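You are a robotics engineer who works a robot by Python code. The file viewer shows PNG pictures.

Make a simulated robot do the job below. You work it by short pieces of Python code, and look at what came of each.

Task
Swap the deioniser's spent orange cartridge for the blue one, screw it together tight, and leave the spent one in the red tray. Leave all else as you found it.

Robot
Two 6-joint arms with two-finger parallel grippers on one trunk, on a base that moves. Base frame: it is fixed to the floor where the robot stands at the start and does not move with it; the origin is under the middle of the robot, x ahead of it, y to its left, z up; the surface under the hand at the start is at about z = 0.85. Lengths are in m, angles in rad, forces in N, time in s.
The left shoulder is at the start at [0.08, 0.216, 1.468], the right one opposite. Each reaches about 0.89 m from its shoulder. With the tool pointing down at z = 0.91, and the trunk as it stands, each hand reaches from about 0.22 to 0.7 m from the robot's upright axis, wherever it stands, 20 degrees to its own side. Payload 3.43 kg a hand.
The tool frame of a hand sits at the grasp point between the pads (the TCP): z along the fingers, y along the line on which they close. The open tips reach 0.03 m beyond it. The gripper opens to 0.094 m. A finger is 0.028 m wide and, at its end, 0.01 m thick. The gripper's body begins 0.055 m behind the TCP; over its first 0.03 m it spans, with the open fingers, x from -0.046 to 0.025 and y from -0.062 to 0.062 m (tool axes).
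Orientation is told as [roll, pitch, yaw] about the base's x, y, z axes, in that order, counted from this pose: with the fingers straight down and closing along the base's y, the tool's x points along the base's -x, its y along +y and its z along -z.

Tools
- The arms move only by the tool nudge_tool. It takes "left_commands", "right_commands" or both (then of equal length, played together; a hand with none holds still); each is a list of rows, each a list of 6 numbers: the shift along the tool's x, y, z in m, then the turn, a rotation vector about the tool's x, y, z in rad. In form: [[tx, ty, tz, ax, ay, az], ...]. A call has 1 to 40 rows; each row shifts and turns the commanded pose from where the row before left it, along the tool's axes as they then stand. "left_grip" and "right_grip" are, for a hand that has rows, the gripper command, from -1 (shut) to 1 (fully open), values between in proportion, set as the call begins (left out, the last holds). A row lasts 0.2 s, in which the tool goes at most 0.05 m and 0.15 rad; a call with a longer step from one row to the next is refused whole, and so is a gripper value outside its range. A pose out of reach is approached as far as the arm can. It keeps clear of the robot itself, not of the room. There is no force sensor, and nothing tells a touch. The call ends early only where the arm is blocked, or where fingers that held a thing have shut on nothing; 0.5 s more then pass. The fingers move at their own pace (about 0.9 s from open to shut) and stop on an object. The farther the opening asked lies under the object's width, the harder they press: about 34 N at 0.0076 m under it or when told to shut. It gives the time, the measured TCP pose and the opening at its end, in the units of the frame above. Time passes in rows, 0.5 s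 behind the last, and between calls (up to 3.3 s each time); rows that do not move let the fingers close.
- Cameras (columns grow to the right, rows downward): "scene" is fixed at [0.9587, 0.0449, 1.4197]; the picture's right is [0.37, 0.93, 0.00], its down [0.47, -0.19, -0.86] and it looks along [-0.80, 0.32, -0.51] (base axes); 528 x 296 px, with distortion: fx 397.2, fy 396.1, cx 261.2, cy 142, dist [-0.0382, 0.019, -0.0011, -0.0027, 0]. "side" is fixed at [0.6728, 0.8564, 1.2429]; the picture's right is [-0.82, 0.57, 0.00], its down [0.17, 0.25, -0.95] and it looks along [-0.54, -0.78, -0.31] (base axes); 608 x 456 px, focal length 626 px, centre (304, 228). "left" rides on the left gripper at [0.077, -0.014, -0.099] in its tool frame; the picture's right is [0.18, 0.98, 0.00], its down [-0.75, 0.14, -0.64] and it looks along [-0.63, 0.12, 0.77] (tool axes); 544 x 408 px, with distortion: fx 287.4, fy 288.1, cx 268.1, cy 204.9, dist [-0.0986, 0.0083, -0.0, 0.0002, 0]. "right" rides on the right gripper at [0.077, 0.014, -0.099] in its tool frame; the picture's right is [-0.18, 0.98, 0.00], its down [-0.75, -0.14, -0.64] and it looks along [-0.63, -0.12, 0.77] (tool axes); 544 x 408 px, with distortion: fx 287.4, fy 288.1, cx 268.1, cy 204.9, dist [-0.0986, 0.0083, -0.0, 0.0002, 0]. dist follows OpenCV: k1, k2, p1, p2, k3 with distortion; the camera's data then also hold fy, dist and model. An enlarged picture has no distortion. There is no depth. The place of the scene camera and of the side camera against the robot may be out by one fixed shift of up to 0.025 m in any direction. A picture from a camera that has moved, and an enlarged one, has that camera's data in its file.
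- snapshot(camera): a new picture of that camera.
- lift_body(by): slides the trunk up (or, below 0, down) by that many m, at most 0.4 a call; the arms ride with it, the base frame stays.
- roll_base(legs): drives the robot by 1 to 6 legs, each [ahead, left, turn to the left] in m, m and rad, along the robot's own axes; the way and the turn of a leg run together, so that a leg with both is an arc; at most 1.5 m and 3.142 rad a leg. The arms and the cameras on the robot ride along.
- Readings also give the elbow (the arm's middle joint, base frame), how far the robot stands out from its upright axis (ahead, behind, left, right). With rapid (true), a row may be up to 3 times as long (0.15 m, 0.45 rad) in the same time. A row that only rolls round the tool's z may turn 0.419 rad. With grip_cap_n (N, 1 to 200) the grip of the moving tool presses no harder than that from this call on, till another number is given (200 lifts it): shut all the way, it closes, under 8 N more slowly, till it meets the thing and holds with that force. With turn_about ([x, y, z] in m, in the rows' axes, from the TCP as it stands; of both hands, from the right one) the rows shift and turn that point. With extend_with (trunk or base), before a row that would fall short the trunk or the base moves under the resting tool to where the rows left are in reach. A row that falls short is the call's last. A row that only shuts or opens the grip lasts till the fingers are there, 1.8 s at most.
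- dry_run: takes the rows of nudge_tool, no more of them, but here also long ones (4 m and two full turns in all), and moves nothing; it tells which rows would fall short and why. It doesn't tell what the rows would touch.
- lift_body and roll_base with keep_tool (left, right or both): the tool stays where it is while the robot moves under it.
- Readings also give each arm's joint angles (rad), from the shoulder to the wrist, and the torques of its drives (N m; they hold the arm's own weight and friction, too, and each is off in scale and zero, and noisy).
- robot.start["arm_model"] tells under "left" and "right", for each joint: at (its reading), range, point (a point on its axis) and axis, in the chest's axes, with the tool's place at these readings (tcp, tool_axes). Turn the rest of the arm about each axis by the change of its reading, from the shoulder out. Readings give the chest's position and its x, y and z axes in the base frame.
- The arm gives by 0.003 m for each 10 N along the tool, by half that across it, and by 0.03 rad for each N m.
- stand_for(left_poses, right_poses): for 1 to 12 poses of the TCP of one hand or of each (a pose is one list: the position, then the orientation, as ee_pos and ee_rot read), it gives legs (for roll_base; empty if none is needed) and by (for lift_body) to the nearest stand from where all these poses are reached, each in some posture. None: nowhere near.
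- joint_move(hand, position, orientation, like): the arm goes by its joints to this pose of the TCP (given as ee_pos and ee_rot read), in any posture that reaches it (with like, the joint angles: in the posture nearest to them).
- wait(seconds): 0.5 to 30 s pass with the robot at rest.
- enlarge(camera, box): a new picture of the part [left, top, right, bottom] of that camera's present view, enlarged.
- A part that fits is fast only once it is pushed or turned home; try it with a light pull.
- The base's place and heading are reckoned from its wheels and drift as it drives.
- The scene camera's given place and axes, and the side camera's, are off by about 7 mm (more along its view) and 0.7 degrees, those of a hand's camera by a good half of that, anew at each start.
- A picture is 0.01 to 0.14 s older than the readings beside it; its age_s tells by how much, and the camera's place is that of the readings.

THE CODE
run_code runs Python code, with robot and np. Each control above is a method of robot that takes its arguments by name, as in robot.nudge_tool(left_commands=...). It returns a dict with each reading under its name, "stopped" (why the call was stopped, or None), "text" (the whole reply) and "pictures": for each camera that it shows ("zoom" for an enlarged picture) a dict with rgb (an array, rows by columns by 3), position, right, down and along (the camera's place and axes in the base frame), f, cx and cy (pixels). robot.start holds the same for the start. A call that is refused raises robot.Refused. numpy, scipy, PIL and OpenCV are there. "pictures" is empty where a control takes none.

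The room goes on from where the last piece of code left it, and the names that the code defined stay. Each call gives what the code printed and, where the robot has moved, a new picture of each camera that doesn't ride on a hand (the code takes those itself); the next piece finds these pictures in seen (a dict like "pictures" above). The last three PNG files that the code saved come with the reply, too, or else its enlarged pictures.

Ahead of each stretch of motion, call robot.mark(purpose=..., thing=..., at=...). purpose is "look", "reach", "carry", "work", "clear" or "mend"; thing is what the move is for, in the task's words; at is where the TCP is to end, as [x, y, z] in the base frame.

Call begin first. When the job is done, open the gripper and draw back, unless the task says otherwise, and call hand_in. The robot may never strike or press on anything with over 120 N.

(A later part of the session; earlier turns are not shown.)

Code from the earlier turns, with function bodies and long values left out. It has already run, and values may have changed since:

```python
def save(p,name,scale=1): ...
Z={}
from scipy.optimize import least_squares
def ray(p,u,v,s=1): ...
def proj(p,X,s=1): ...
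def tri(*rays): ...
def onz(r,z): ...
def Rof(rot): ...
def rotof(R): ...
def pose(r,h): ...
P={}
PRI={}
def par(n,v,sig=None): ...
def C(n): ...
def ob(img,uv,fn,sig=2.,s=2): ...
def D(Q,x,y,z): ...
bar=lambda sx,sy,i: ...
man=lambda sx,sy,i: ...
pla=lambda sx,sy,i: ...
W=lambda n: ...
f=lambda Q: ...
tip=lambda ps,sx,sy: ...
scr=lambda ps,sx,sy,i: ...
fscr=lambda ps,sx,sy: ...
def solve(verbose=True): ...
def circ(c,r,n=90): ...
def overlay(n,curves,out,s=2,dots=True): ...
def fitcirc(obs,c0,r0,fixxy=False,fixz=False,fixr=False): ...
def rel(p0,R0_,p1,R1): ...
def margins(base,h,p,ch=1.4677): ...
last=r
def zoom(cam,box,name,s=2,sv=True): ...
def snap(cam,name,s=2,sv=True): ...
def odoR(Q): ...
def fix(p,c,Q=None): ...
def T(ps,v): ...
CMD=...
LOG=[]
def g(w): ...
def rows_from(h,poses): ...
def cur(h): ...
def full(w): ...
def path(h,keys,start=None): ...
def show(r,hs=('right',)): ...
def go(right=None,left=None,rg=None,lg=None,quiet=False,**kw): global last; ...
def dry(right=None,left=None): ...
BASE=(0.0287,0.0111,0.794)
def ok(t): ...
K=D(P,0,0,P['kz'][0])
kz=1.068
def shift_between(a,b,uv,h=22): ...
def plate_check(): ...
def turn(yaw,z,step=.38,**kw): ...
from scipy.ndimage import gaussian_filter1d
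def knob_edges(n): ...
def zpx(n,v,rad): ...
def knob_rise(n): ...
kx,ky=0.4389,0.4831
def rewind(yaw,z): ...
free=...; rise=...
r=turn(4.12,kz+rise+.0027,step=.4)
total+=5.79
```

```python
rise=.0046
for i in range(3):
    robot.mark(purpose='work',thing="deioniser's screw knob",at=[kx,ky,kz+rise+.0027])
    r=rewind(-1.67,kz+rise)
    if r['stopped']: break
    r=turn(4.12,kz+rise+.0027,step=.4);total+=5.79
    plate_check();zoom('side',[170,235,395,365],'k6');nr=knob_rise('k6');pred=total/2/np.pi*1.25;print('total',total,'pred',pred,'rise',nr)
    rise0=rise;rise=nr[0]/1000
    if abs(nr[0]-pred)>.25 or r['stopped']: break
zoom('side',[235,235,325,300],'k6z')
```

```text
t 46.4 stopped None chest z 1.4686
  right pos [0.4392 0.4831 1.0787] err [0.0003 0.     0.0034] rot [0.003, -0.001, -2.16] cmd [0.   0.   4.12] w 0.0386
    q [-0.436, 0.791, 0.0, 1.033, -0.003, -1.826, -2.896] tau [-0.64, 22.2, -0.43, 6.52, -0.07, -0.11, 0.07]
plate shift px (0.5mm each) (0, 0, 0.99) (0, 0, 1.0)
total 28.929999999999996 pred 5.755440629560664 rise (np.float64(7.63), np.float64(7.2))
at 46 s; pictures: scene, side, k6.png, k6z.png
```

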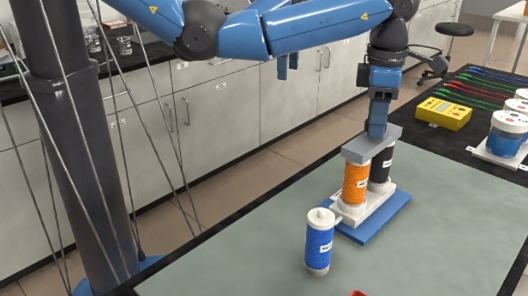

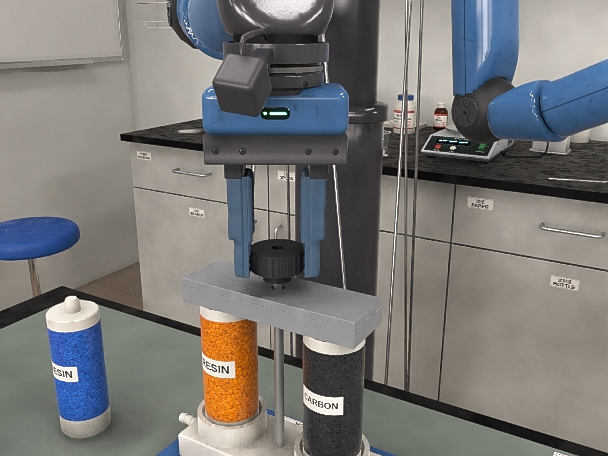

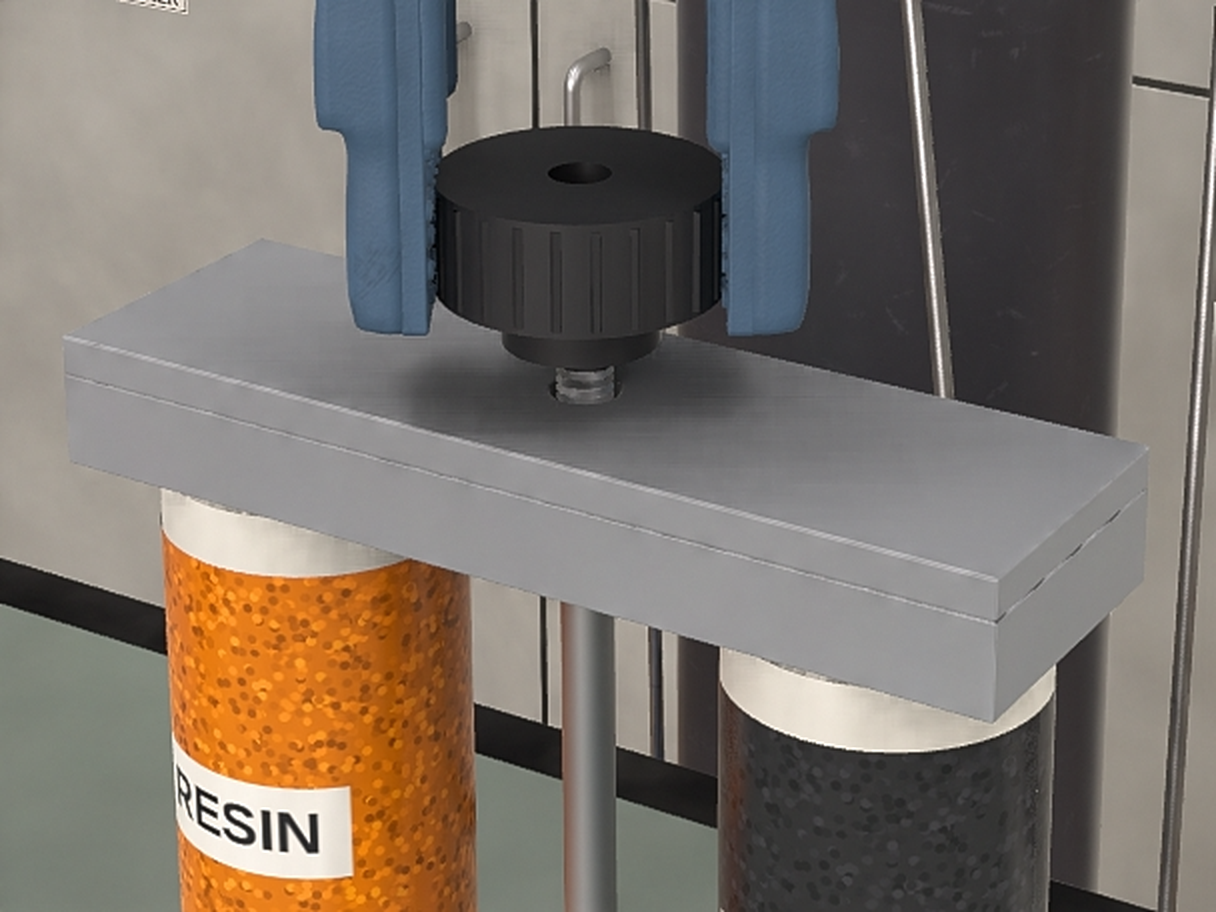

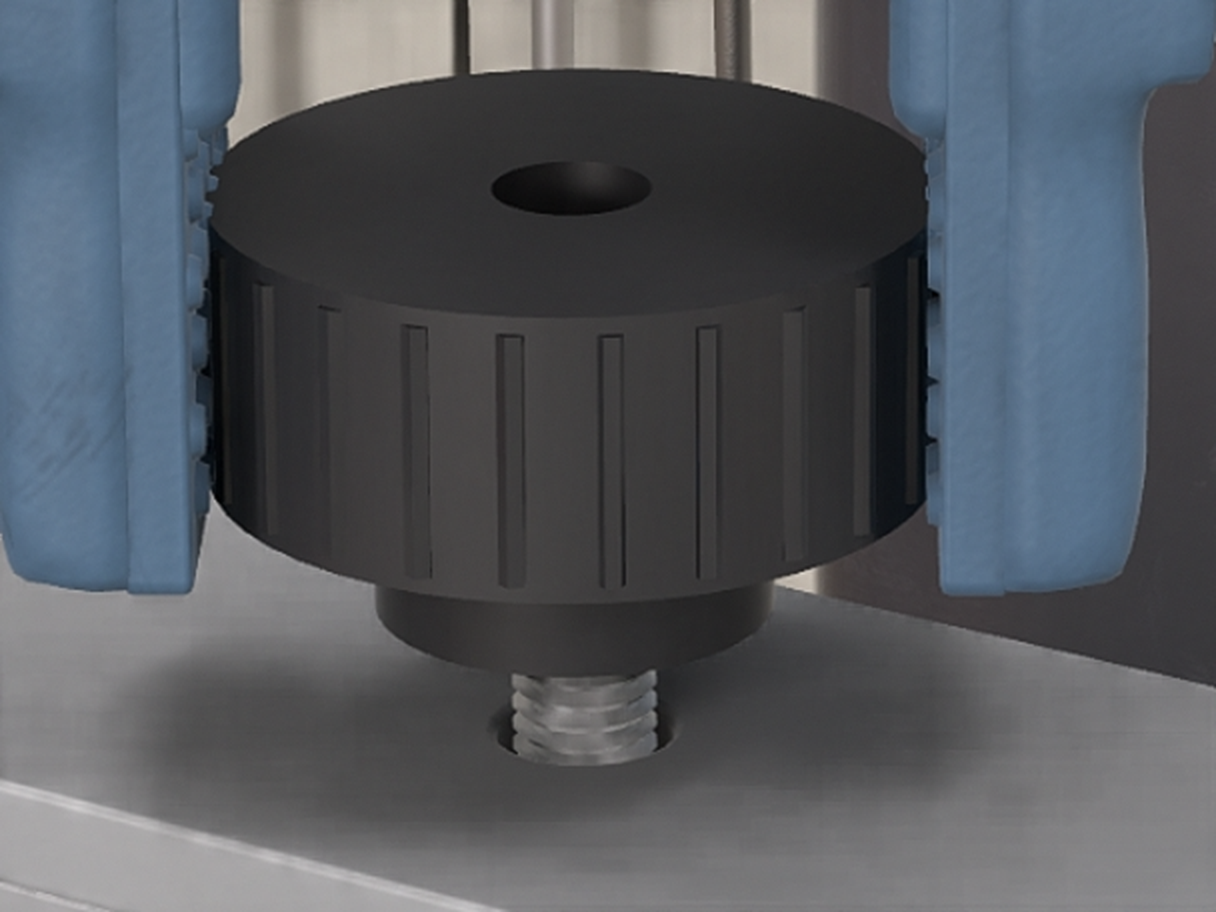

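```python
for c,l,r_ in LOG: print(c[[0,1,2,5]],(np.array(r_['right_ee_pos'])-c[:3])*1000,r_['right_ee_rot'],r_['right_grip_width'],r_['chest position'],r_['left_ee_pos'],r_['robot x, y, heading'])
def tb(n,t): 
    a=.4225;return [n*np.cos(a)-t*np.sin(a),n*np.sin(a)+t*np.cos(a)]
print(tb(.51,.06),tb(.5,.09))
for q in (tb(.51,.06),tb(.5,.09)): print(margins(BASE,'right',q+[.895]),proj(fix(seen['scene'],'scene'),q+[.87]),proj(fix(seen['side'],'side'),q+[.87]))
print(margins(BASE,'left',[kx,ky,1.045]),margins(BASE,'left',last['left_ee_pos']))
snap('right','R5')
```

```text
[ 0.4377  0.4839  1.0675 -1.65  ] [-0.4269 -0.3329  0.6   ] [0.003, -0.005, -1.654] 0.0603 [0.0282, 0.0123, 1.4667] [-0.0891, 0.5513, 0.9995] [0.0252, 0.0114, 0.794]
[ 0.4385  0.4835  1.068  -1.65  ] [ 1.   0.1 -0.6] [0.003, -0.005, -1.654] 0.0386 [0.028, 0.012, 1.4667] [-0.0892, 0.5511, 0.9996] [0.0252, 0.0113, 0.794]
[ 0.4385  0.4835  1.068  -1.35  ] [ 1.   0.1 -0.5] [0.003, -0.003, -1.35] 0.0386 [0.0277, 0.0125, 1.4671] [-0.0895, 0.5522, 0.9992] [0.0252, 0.0114, 0.794]
[0.4385 0.4835 1.0695 1.49  ] [ 0.3 -1.1 -0.5] [0.004, -0.003, 1.49] 0.0386 [0.0277, 0.0127, 1.4671] [-0.0894, 0.5523, 0.9991] [0.0252, 0.0114, 0.794]
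[0.4388 0.4833 1.0702 4.12  ] [ 0.3 -1.  -0.1] [0.001, -0.001, -2.163] 0.0386 [0.028, 0.0129, 1.4671] [-0.0892, 0.5524, 0.9991] [0.0252, 0.0113, 0.794]
[ 0.4389  0.4831  1.0691 -1.67  ] [ 1.8  -0.2   0.62] [0.0, -0.003, -1.677] 0.0514 [0.028, 0.012, 1.4681] [-0.0886, 0.5515, 0.9994] [0.0252, 0.0114, 0.794]
[ 0.4389  0.4831  1.0691 -1.67  ] [ 0.3  -0.6   0.62] [-0.004, -0.004, -1.673] 0.0387 [0.0275, 0.0123, 1.4681] [-0.089, 0.5516, 0.9993] [0.0252, 0.0114, 0.794]
[0.4389 0.4831 1.0716 4.12  ] [-0.9  -1.3  -1.48] [-0.004, -0.002, -2.163] 0.0387 [0.027, 0.0124, 1.4689] [-0.0889, 0.5514, 0.9993] [0.0252, 0.0113, 0.794]
[ 0.4389  0.4831  1.0687 -1.67  ] [ 1.5   -1.1    0.695] [0.0, 0.0, -1.675] 0.0518 [0.0274, 0.0122, 1.4689] [-0.0886, 0.5515, 0.9993] [0.0252, 0.0114, 0.794]
[ 0.4389  0.4831  1.0687 -1.67  ] [0.    0.9   1.395] [-0.001, -0.002, -1.673] 0.0385 [0.0278, 0.0125, 1.4682] [-0.0891, 0.5516, 0.9992] [0.0252, 0.0114, 0.794]
[0.4389 0.4831 1.0712 4.12  ] [0.7   0.4   0.095] [-0.003, -0.002, -2.165] 0.0385 [0.0284, 0.0133, 1.4676] [-0.0884, 0.552, 0.9991] [0.0252, 0.0114, 0.794]
[ 0.4389  0.4831  1.0715 -1.67  ] [0.7  0.7  0.34] [-0.001, -0.001, -1.676] 0.0518 [0.0279, 0.0136, 1.4683] [-0.0887, 0.5513, 0.9997] [0.0252, 0.0114, 0.794]
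[ 0.4389  0.4831  1.0715 -1.67  ] [-0.8  -1.2   0.54] [-0.001, -0.002, -1.671] 0.0386 [0.028, 0.0114, 1.4679] [-0.0905, 0.5517, 0.9997] [0.0252, 0.0114, 0.794]
[0.4389 0.4831 1.0742 4.12  ] [-0.2   0.3   0.64] [-0.001, -0.003, -2.163] 0.0386 [0.0273, 0.0134, 1.467] [-0.0902, 0.552, 0.9996] [0.0252, 0.0114, 0.794]
[ 0.4389  0.4831  1.0726 -1.67  ] [ 1.5 -0.2  1.6] [0.002, -0.001, -1.677] 0.0527 [0.0276, 0.013, 1.467] [-0.09, 0.5518, 0.9997] [0.0252, 0.0114, 0.794]
[ 0.4389  0.4831  1.0726 -1.67  ] [0.3 0.2 1.2] [0.0, -0.001, -1.677] 0.0386 [0.0261, 0.0123, 1.4675] [-0.0905, 0.5517, 0.9997] [0.0252, 0.0114, 0.794]
[0.4389 0.4831 1.0753 4.12  ] [0.3 0.  3.4] [0.003, -0.001, -2.16] 0.0386 [0.0272, 0.0124, 1.4686] [-0.09, 0.5517, 0.9998] [0.0252, 0.0114, 0.794]
[np.float64(0.44055149636153645), np.float64(0.2638453695891045)] [np.float64(0.4191295725296827), np.float64(0.2871069512064893)]
{'r': np.float64(0.402), 'reach_left': np.float64(0.139), 'zmax': np.float64(1.012), 'az': np.float64(1.04)} [[267.0898 231.3452]] [[169.6066 358.6399]]
{'r': np.float64(0.412), 'reach_left': np.float64(0.132), 'zmax': np.float64(1.015), 'az': np.float64(1.12)} [[273.7524 221.4266]] [[196.7108 361.7768]]
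{'r': np.float64(0.573), 'reach_left': np.float64(0.071), 'zmax': np.float64(1.118), 'az': np.float64(0.48)} {'r': np.float64(0.333), 'reach_left': np.float64(0.26), 'zmax': np.float64(1.0), 'az': np.float64(1.63)}
at 46 s; pictures: R5.png
```

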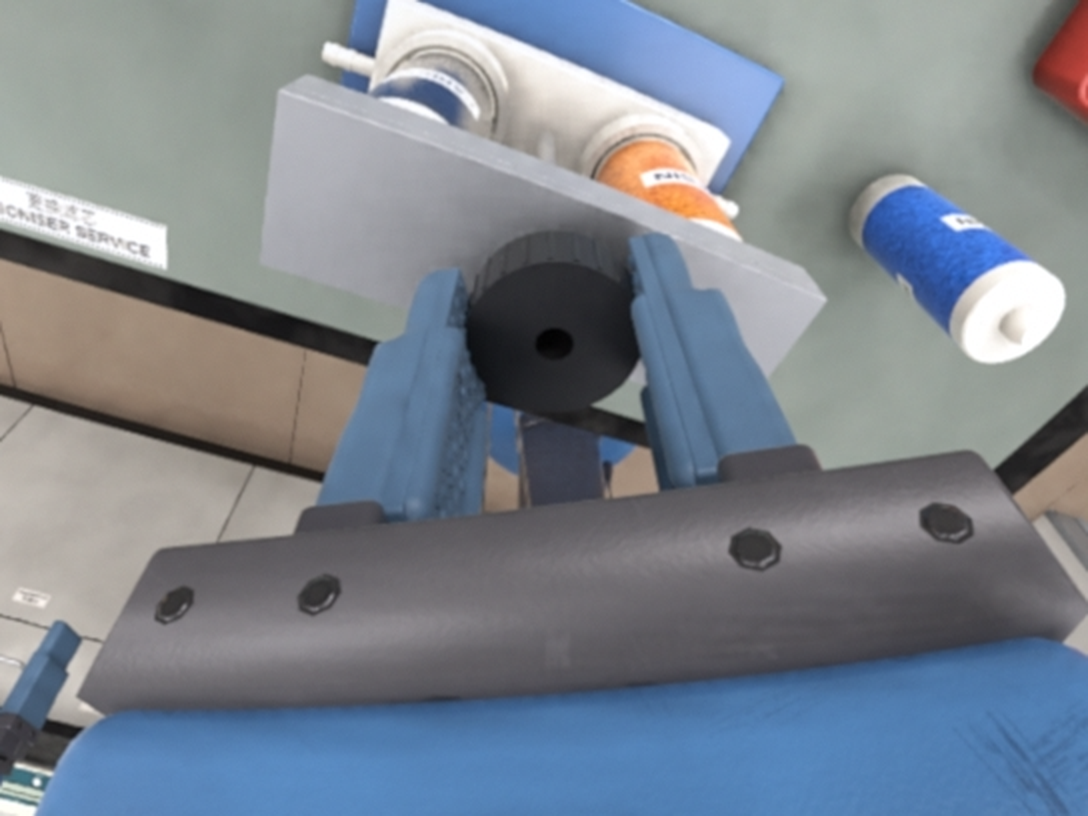

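```python
PRI['tabc']=(PRI['tabc'][0],np.array([1,1,.02]))
ob('R5',(1017,327),W('nip'),5);ob('R5',(786,80),pla(1,-1,0),4);ob('R1',(107,420),W('nip'),4)
solve(False);print(P['plate'],P['tabc'],P['nip'],P['dz'],P['bar'],P['kz'])
B=P['nip'].copy()
bb=fitcirc([('zs7',[(184,420),(215,454),(265,466),(310,456),(333,432)]),('zd2',[(324,790),(410,821),(510,797),(574,725)])],B-[0,0,.13],.0225);print(bb)
def sync(h,rot=False):
    CMD[h][0]=np.array(last[h+'_ee_pos'])
    if rot:
        e=np.array(last[h+'_ee_rot']);e[2]+=2*np.pi*round((CMD[h][1][2]-e[2])/2/np.pi);CMD[h][1]=e
sync('right');sync('left')
YW=P['dz'][2]+np.pi/2;YL=P['dz'][2]-np.pi/2
SX,SY=tb(.51,.06)
pr=path('right',[(3,[kx,ky,1.097,0]),(8,tb(.597,.15)+[1.074,0]),(11,tb(.56,.09)+[1.03,0]),(15,tb(.515,.062)+[.95,0]),(20,[SX,SY,.902,0])])
pr[:,5]=np.r_[4.12,4.12,np.linspace(4.12,YW,17)[1:],YW,YW]
pl=path('left',[(2,[-.05,.562,.999,0]),(7,[.14,.585,1.012,0]),(11,[.295,.572,1.056,0]),(15,[.39,.53,1.085,0]),(18,[kx-.004,ky+.004,1.083,0]),(20,[kx,ky,1.076,0])])
pl[:,5]=np.r_[np.linspace(.7935,YL,17)[1:],YL,YL,YL,YL]
print([round(margins(BASE,'right',q)['zmax']-q[2],3) for q in pr]);print([round(margins(BASE,'left',q)['zmax']-q[2],3) for q in pl])
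t=dry(right=pr,left=pl)
if ok(t):
    robot.mark(purpose='carry',thing="deioniser's screw knob",at=[SX,SY,.897])
    go(right=pr,left=pl,lg=g(.07))
    zoom('side',[115,315,225,400],'a1');zoom('side',[170,170,395,340],'a2');snap('left','L2')
```

```text
rms 0.7555064947205031 [('R0', (np.float64(433.0), np.float64(17.0)), array([0. , 3.6])), ('R5', (np.float64(1017.0), np.float64(327.0)), array([1.4, 3. ])), ('R1', (np.float64(107.0), np.float64(420.0)), array([-1.6,  3.6]))]
[0.0644 0.0993 0.8609] [ 0.4702 -0.0613  0.8485] [0.5471 0.3127 0.9897] [0.4383 0.4833 0.4225] [0.0227 0.0746 1.0337 1.0143] [1.0581]
(array([0.5479, 0.3139, 0.86  ]), np.float64(0.02228473080640183), 1.1)
[np.float64(0.065), np.float64(0.058), np.float64(0.056), np.float64(0.05), np.float64(0.037), np.float64(0.022), np.float64(0.009), np.float64(0.0), np.float64(-0.005), np.float64(-0.003), np.float64(0.004), np.float64(0.016), np.float64(0.032), np.float64(0.049), np.float64(0.064), np.float64(0.076), np.float64(0.088), np.float64(0.098), np.float64(0.105), np.float64(0.11)]
[np.float64(0.001), np.float64(0.002), np.float64(0.002), np.float64(0.002), np.float64(0.003), np.float64(0.004), np.float64(0.006), np.float64(0.006), np.float64(0.004), np.float64(0.003), np.float64(0.005), np.float64(0.007), np.float64(0.007), np.float64(0.009), np.float64(0.014), np.float64(0.021), np.float64(0.028), np.float64(0.033), np.float64(0.037), np.float64(0.042)]
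max step 0.03014798611225199 0.13291590853480187
max step 0.04350478874122145 0.1213591993841635
every row is in reach
t 51.2 stopped None chest z 1.4686
  right pos [0.4403 0.2634 0.9011] err [-0.0003 -0.0004 -0.0009] rot [0.003, 0.002, 1.991] cmd [0.     0.     1.9933] w 0.0386
    q [-0.246, 0.122, 0.0, 1.545, 0.0, -1.669, -0.951] tau [-0.7, 11.68, -0.37, 6.78, -0.1, -0.14, 0.07]
  left pos [0.4381 0.4839 1.0752] err [-0.0008  0.0008 -0.0008] rot [-0.003, -0.004, -1.147] cmd [ 0.      0.     -1.1482] w 0.0698
    q [-0.312, 0.696, 0.0, 1.204, 0.003, -1.904, -1.627] tau [-0.44, 14.03, -0.24, 5.96, 0.05, 0.11, 0.03]
at 51 s; pictures: scene, side, a1.png, a2.png, L2.png
```

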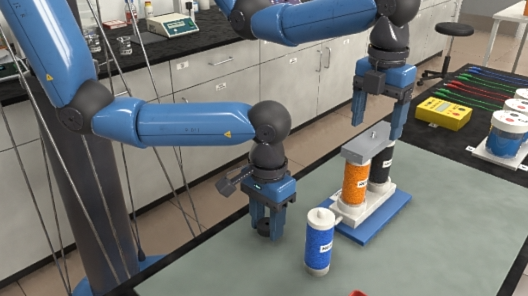

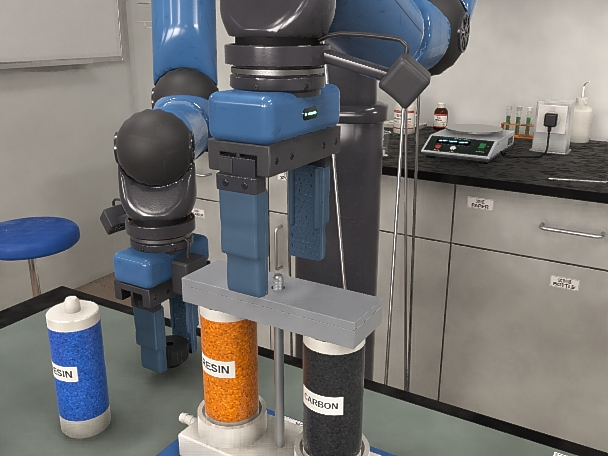

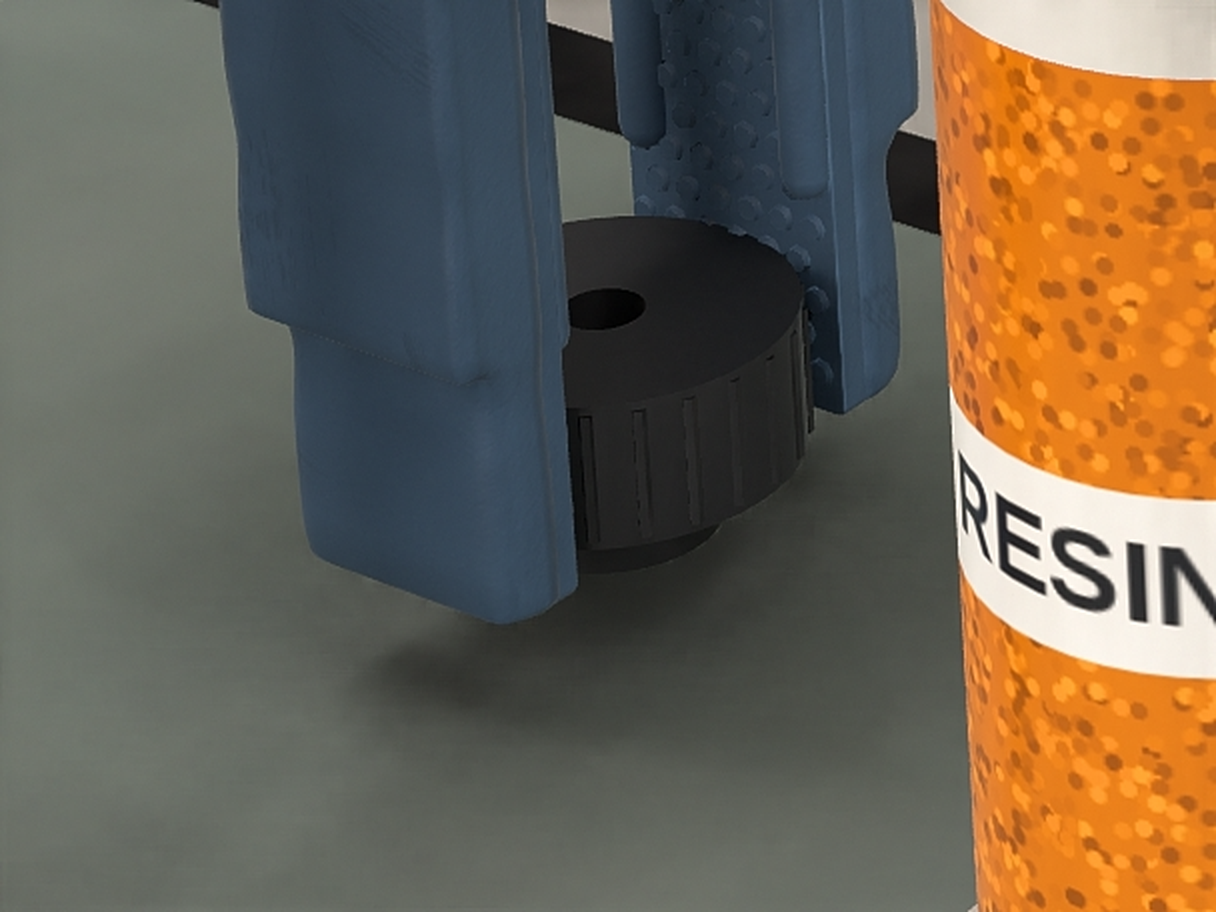

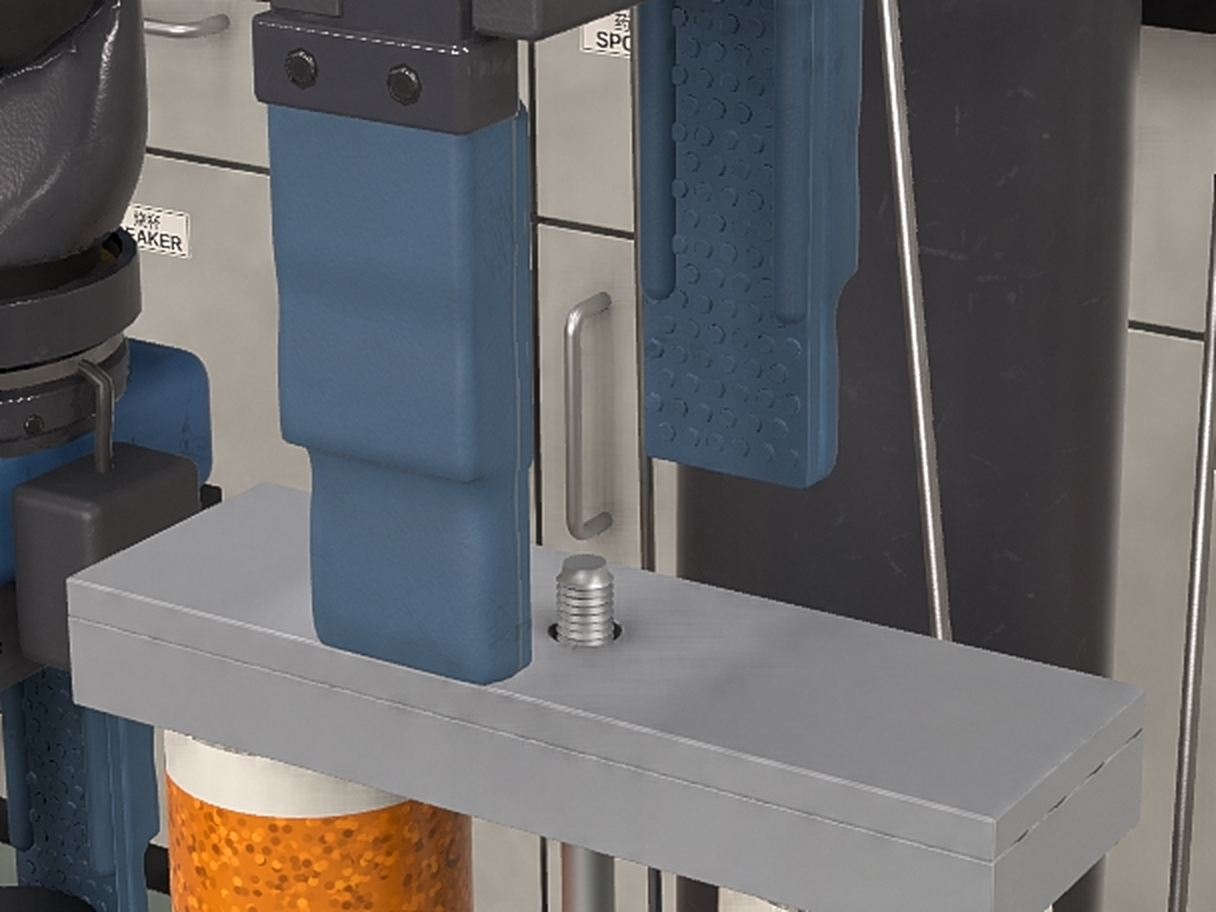

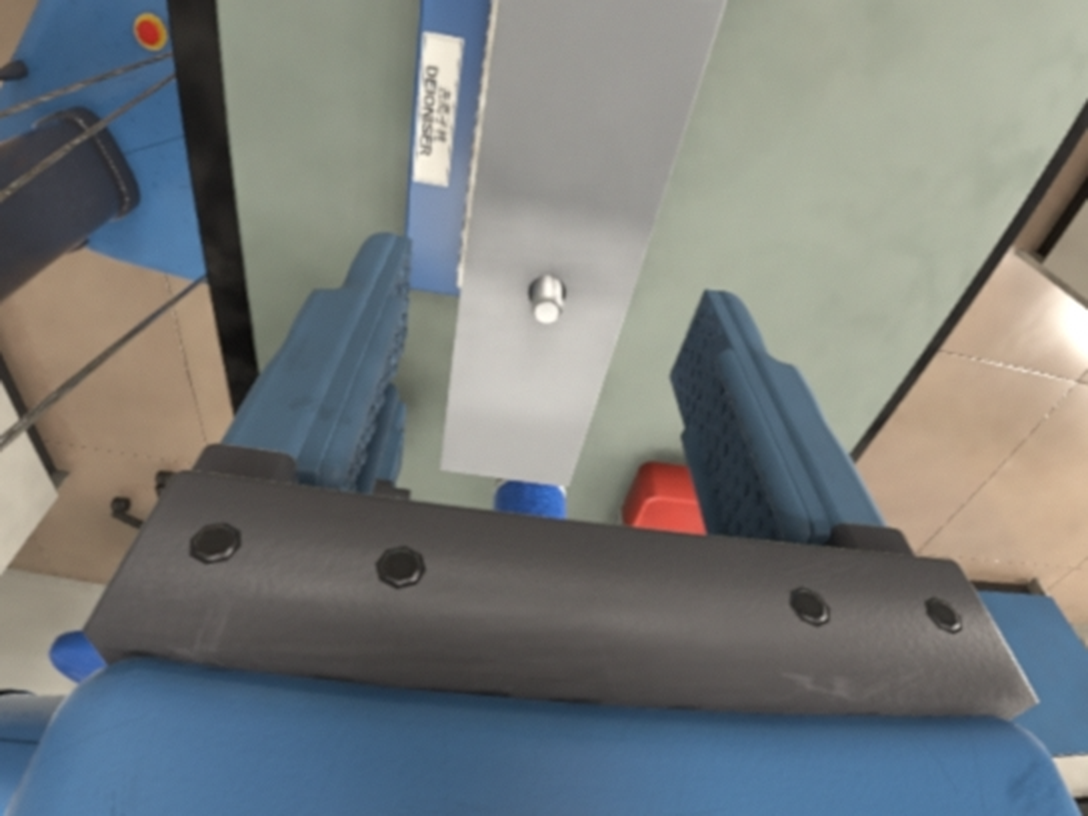

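```python
PL2=pose(last,'left');PR3=pose(last,'right')
zoom('scene',[325,75,435,165],'a3');zoom('scene',[230,190,320,250],'a4')
for nm,f,uv in [('fs-',fscr(PL2,-1,1),(301,67)),('fs+',fscr(PL2,1,1),(403,84)),('tip',tip(PL2,1,-1),(805,488)),('tip',tip(PL2,-1,-1),(646,456))]: print(nm,np.array(uv)-proj(C('a2'),f(P),2))
rod=tri(ray(C('a2'),584,560,2),ray(C('L2'),546,312,2));print('rod top',rod)
zb=P['bar'][2]
a=onz(ray(C('L2'),441,470,2),zb);b=onz(ray(C('L2'),571,485,2),zb);c=onz(ray(C('L2'),727,2,2),zb);print(a,bar(-1,-1,0)(P),b,bar(1,-1,0)(P),np.arctan2(*(c-b)[[1,0]])-np.pi/2)
```

```text
fs- [[  2.4358 -10.6673]]
fs+ [[  2.3874 -10.3802]]
tip [[ 5.6303 -4.1779]]
tip [[ 4.5736 -1.7378]]
rod top (array([0.4376, 0.4825, 1.0438]), [0.0005, 0.0005])
[0.4472 0.4065 1.0337] [0.4482 0.406  1.0337] [0.4884 0.4263 1.0337] [0.4897 0.4246 1.0337] 0.42439224667978603
at 51 s; pictures: a3.png, a4.png
```

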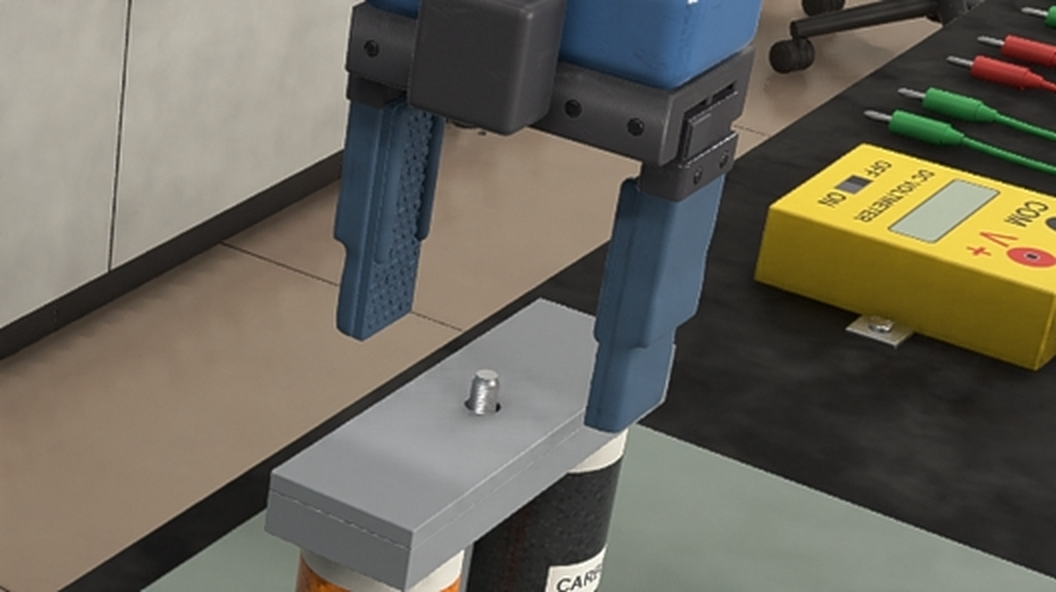

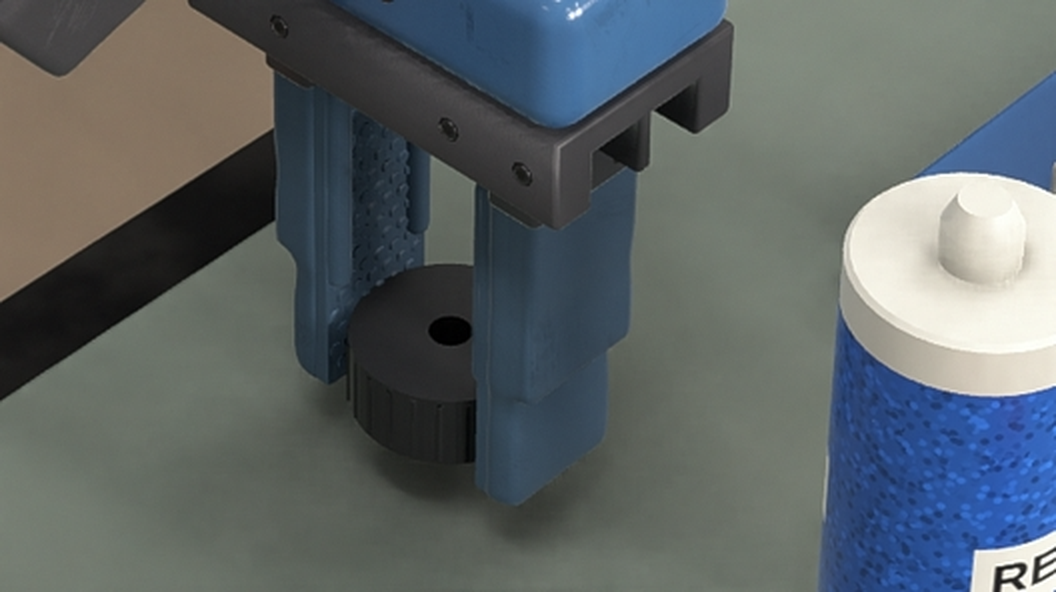

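```python
kt,e=tri(ray(C('a1'),606,309,2),ray(C('a4'),450,330,2));print('knob top',kt,e,'tcp',PR3[0])
print('rod',tri(ray(C('a2'),584,560,2),ray(C('a3'),486,374,2)))
def hand_off(obs):
    so=least_squares(lambda d:np.concatenate([proj(C(n),f(P)+d,2)[0]-uv for n,uv,f in obs]),np.zeros(3),x_scale=1e-3)
    return so.x,round(float(np.sqrt(np.mean(so.fun**2))),2)
off=hand_off([('a2',(301,67),fscr(PL2,-1,1)),('a2',(403,84),fscr(PL2,1,1)),('a2',(805,488),tip(PL2,1,-1)),('a2',(646,456),tip(PL2,-1,-1)),('a3',(371,48),scr(PL2,-1,-1,0)),('a3',(572,107),scr(PL2,-1,1,1)),('a3',(636,126),scr(PL2,-1,1,0)),('a3',(361,341),tip(PL2,-1,-1)),('a3',(584,425),tip(PL2,-1,1))]);print('left off',off,PL2[0]+off[0])
gap=kt[2]-.0243-.8603;print('gap',gap)
zr=CMD['right'][0][2]-gap-.0005
lx,ly=CMD['left'][0][:2]+(K[:2]-(PL2[0]+off[0])[:2]);lz=1.048;print(zr,lx,ly)
assert 0<gap<.009 and np.hypot(lx-kx,ly-ky)<.002
robot.mark(purpose='carry',thing="deioniser's screw knob",at=[SX,SY,zr])
go(right=path('right',[(4,[SX,SY,zr,YW])]),left=path('left',[(4,[lx,ly,lz,YL])]))
zoom('side',[115,315,225,400],'a5');zoom('side',[170,170,395,340],'a6');snap('left','L3')
```

```text
knob top [0.4392 0.2644 0.8883] [0.0002, 0.0002] tcp [0.4403 0.2634 0.9011]
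rod (array([0.4382, 0.4828, 1.0443]), [0.0, 0.0])
left off (array([0.    , 0.001 , 0.0012]), 1.61) [0.4381 0.4849 1.0764]
gap 0.0037111147819388624
0.8977888852180613 0.4390600793218331 0.48149976136861694
t 52.5 stopped None chest z 1.4686
  right pos [0.44   0.2637 0.8978] err [-0.0006 -0.0001  0.    ] rot [0.003, 0.002, 1.991] cmd [0.     0.     1.9933] w 0.0386
    q [-0.25, 0.124, 0.0, 1.531, 0.0, -1.656, -0.949] tau [-0.9, 11.28, -0.59, 7.02, -0.05, -0.14, 0.08]
  left pos [0.44   0.4828 1.0487] err [0.0009 0.0013 0.0007] rot [-0.003, -0.004, -1.147] cmd [ 0.      0.     -1.1482] w 0.0698
    q [-0.318, 0.679, 0.0, 1.148, 0.002, -1.831, -1.621] tau [-0.39, 14.14, -0.48, 5.51, -0.02, 0.24, 0.06]
at 52 s; pictures: scene, side, a5.png, a6.png, L3.png
```

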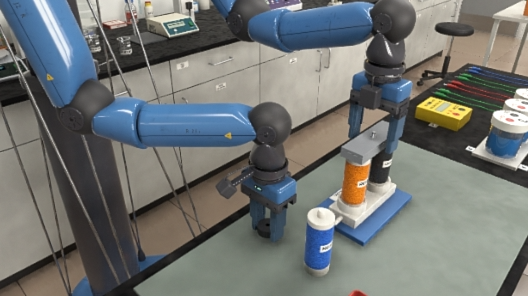

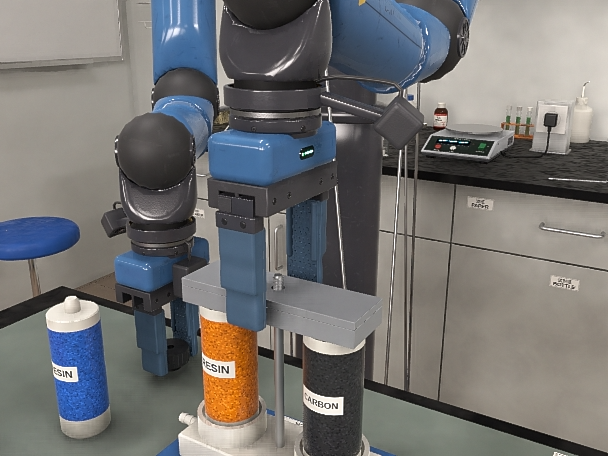

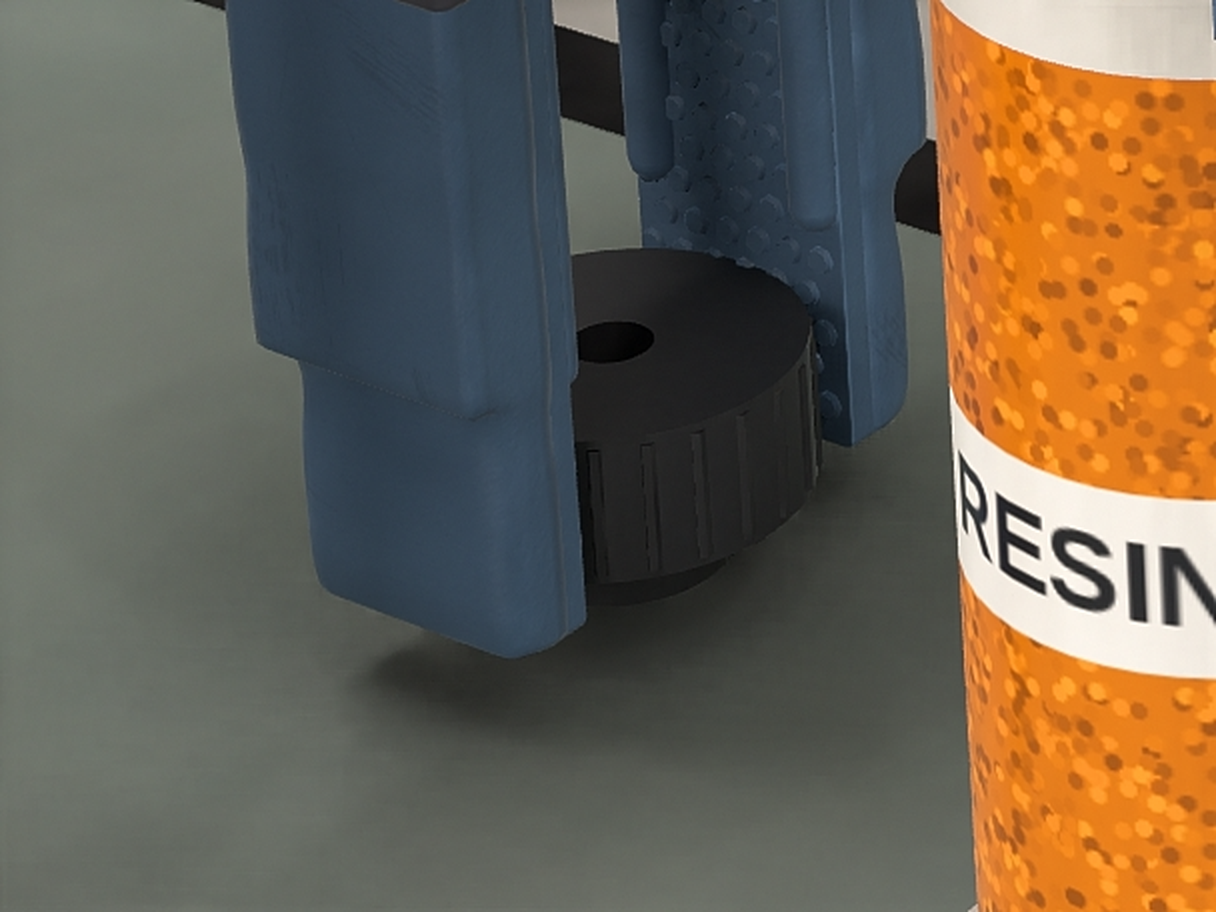

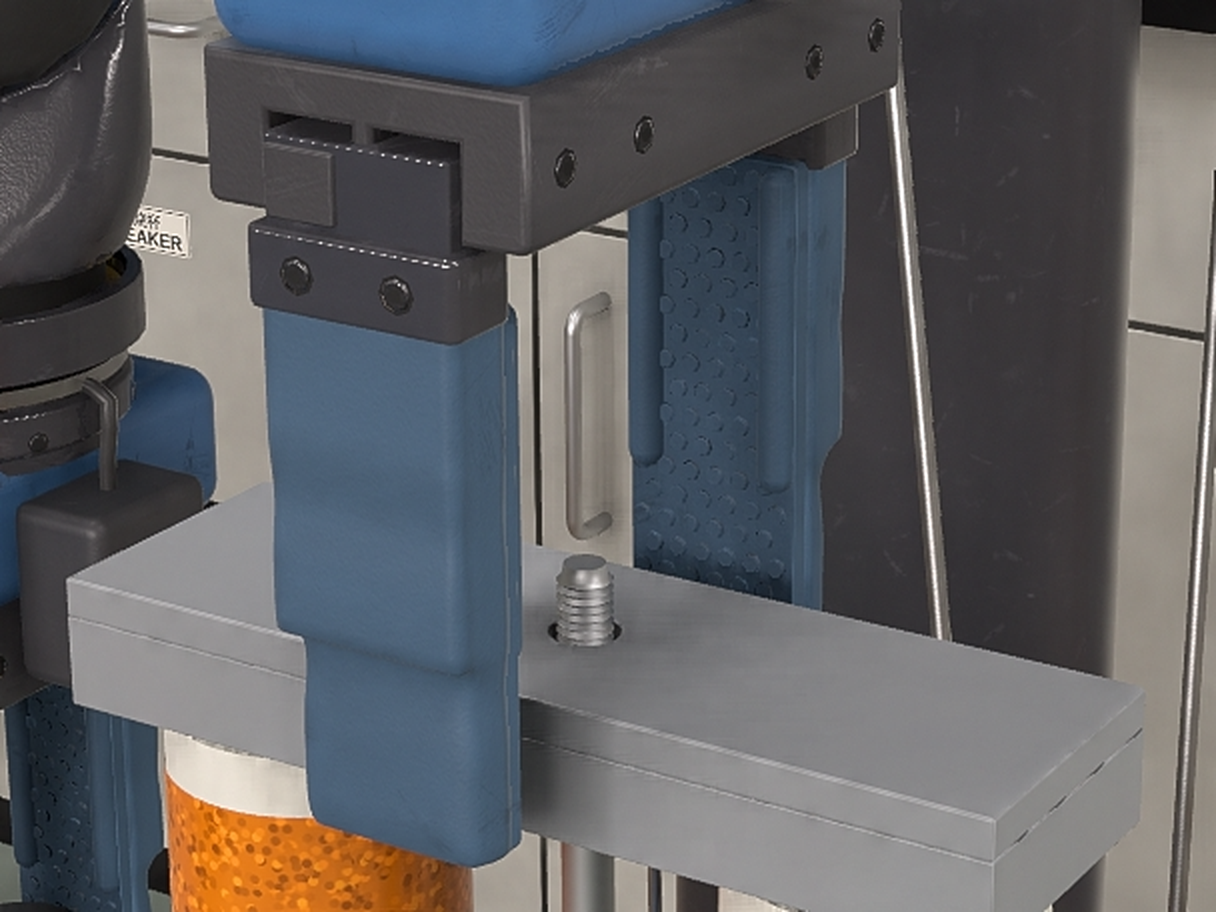

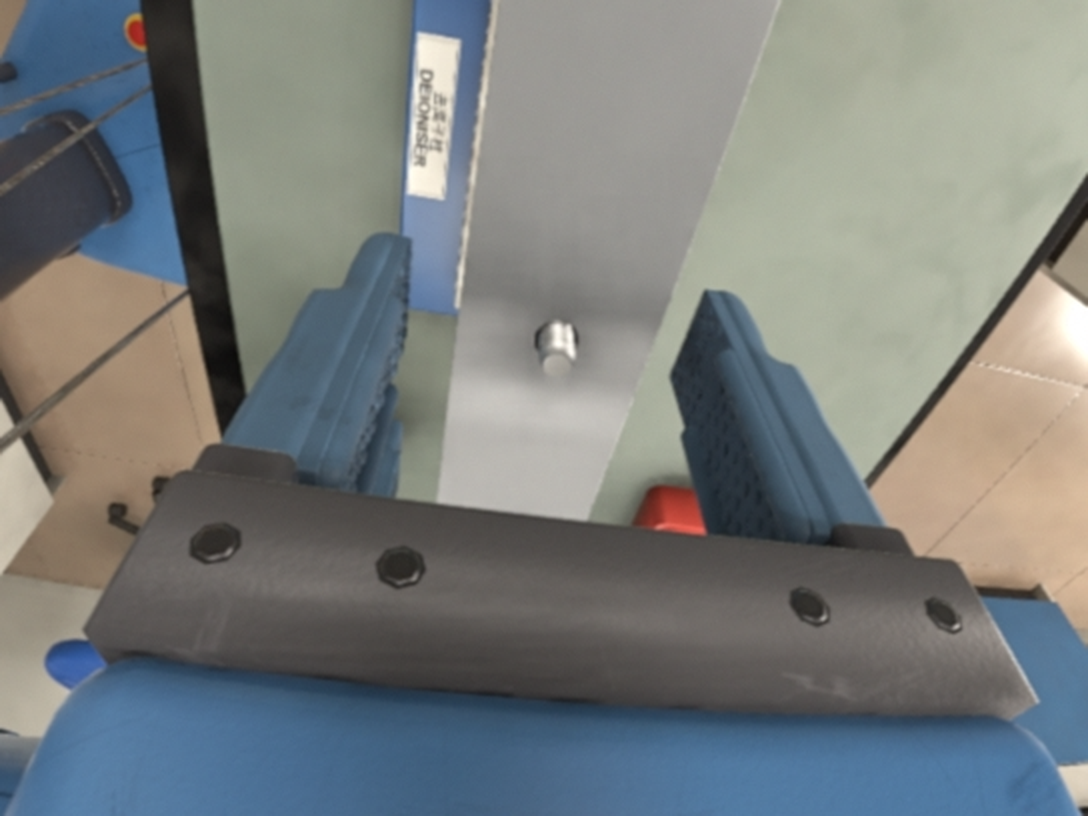

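```python
robot.mark(purpose='reach',thing="deioniser's head bar",at=[lx,ly,lz])
go(right=[cur('right')],left=[cur('left')],rg=g(.066),lg=-1)
snap('right','R6',sv=False);snap('left','L4',sv=False);PR6=pose(last,'right');PL4=pose(last,'left')
zoom('side',[170,170,395,340],'a7',sv=False);zoom('scene',[325,75,435,165],'a8',sv=False)
robot.mark(purpose='carry',thing="deioniser's head bar",at=[lx,ly,lz+.008])
go(right=path('right',[(4,[SX,SY,.945,YW])]),left=path('left',[(4,[lx,ly,lz+.008,YL])]))
zoom('side',[115,315,225,400],'a9');zoom('side',[160,230,400,456],'a10');zoom('scene',[230,190,320,250],'a11');plate_check()
```

```text
t 53.7 stopped None chest z 1.4686
  right pos [0.4402 0.264  0.8975] err [-0.0004  0.0002 -0.0003] rot [0.003, 0.002, 1.991] cmd [0.     0.     1.9933] w 0.0663
    q [-0.25, 0.126, 0.0, 1.529, 0.0, -1.656, -0.949] tau [-0.73, 11.21, -0.62, 6.8, -0.06, -0.1, 0.09]
  left pos [0.4398 0.4829 1.0491] err [0.0007 0.0014 0.0011] rot [0.0, 0.001, -1.146] cmd [ 0.      0.     -1.1482] w 0.046
    q [-0.319, 0.675, 0.0, 1.155, -0.002, -1.831, -1.621] tau [-0.28, 15.05, -0.55, 5.95, -0.07, 0.1, 0.04]
t 55.0 stopped None chest z 1.4686
  right pos [0.4398 0.2639 0.9435] err [-0.0008  0.0001 -0.0015] rot [0.003, 0.002, 1.991] cmd [0.     0.     1.9933] w 0.0663
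    q [-0.25, 0.129, 0.0, 1.67, 0.0, -1.801, -0.949] tau [-1.0, 11.56, -0.54, 6.45, -0.1, -0.05, 0.09]
  left pos [0.4391 0.4814 1.0555] err [ 0.     -0.0001 -0.0005] rot [0.0, -0.001, -1.146] cmd [ 0.      0.     -1.1482] w 0.046
    q [-0.319, 0.679, 0.0, 1.173, 0.0, -1.852, -1.62] tau [-0.15, 15.21, -0.5, 6.27, -0.06, 0.0, 0.04]
plate shift px (0.5mm each) (0, 0, 0.99) (0, 0, 1.0)
at 55 s; pictures: scene, side, a9.png, a10.png, a11.png
```

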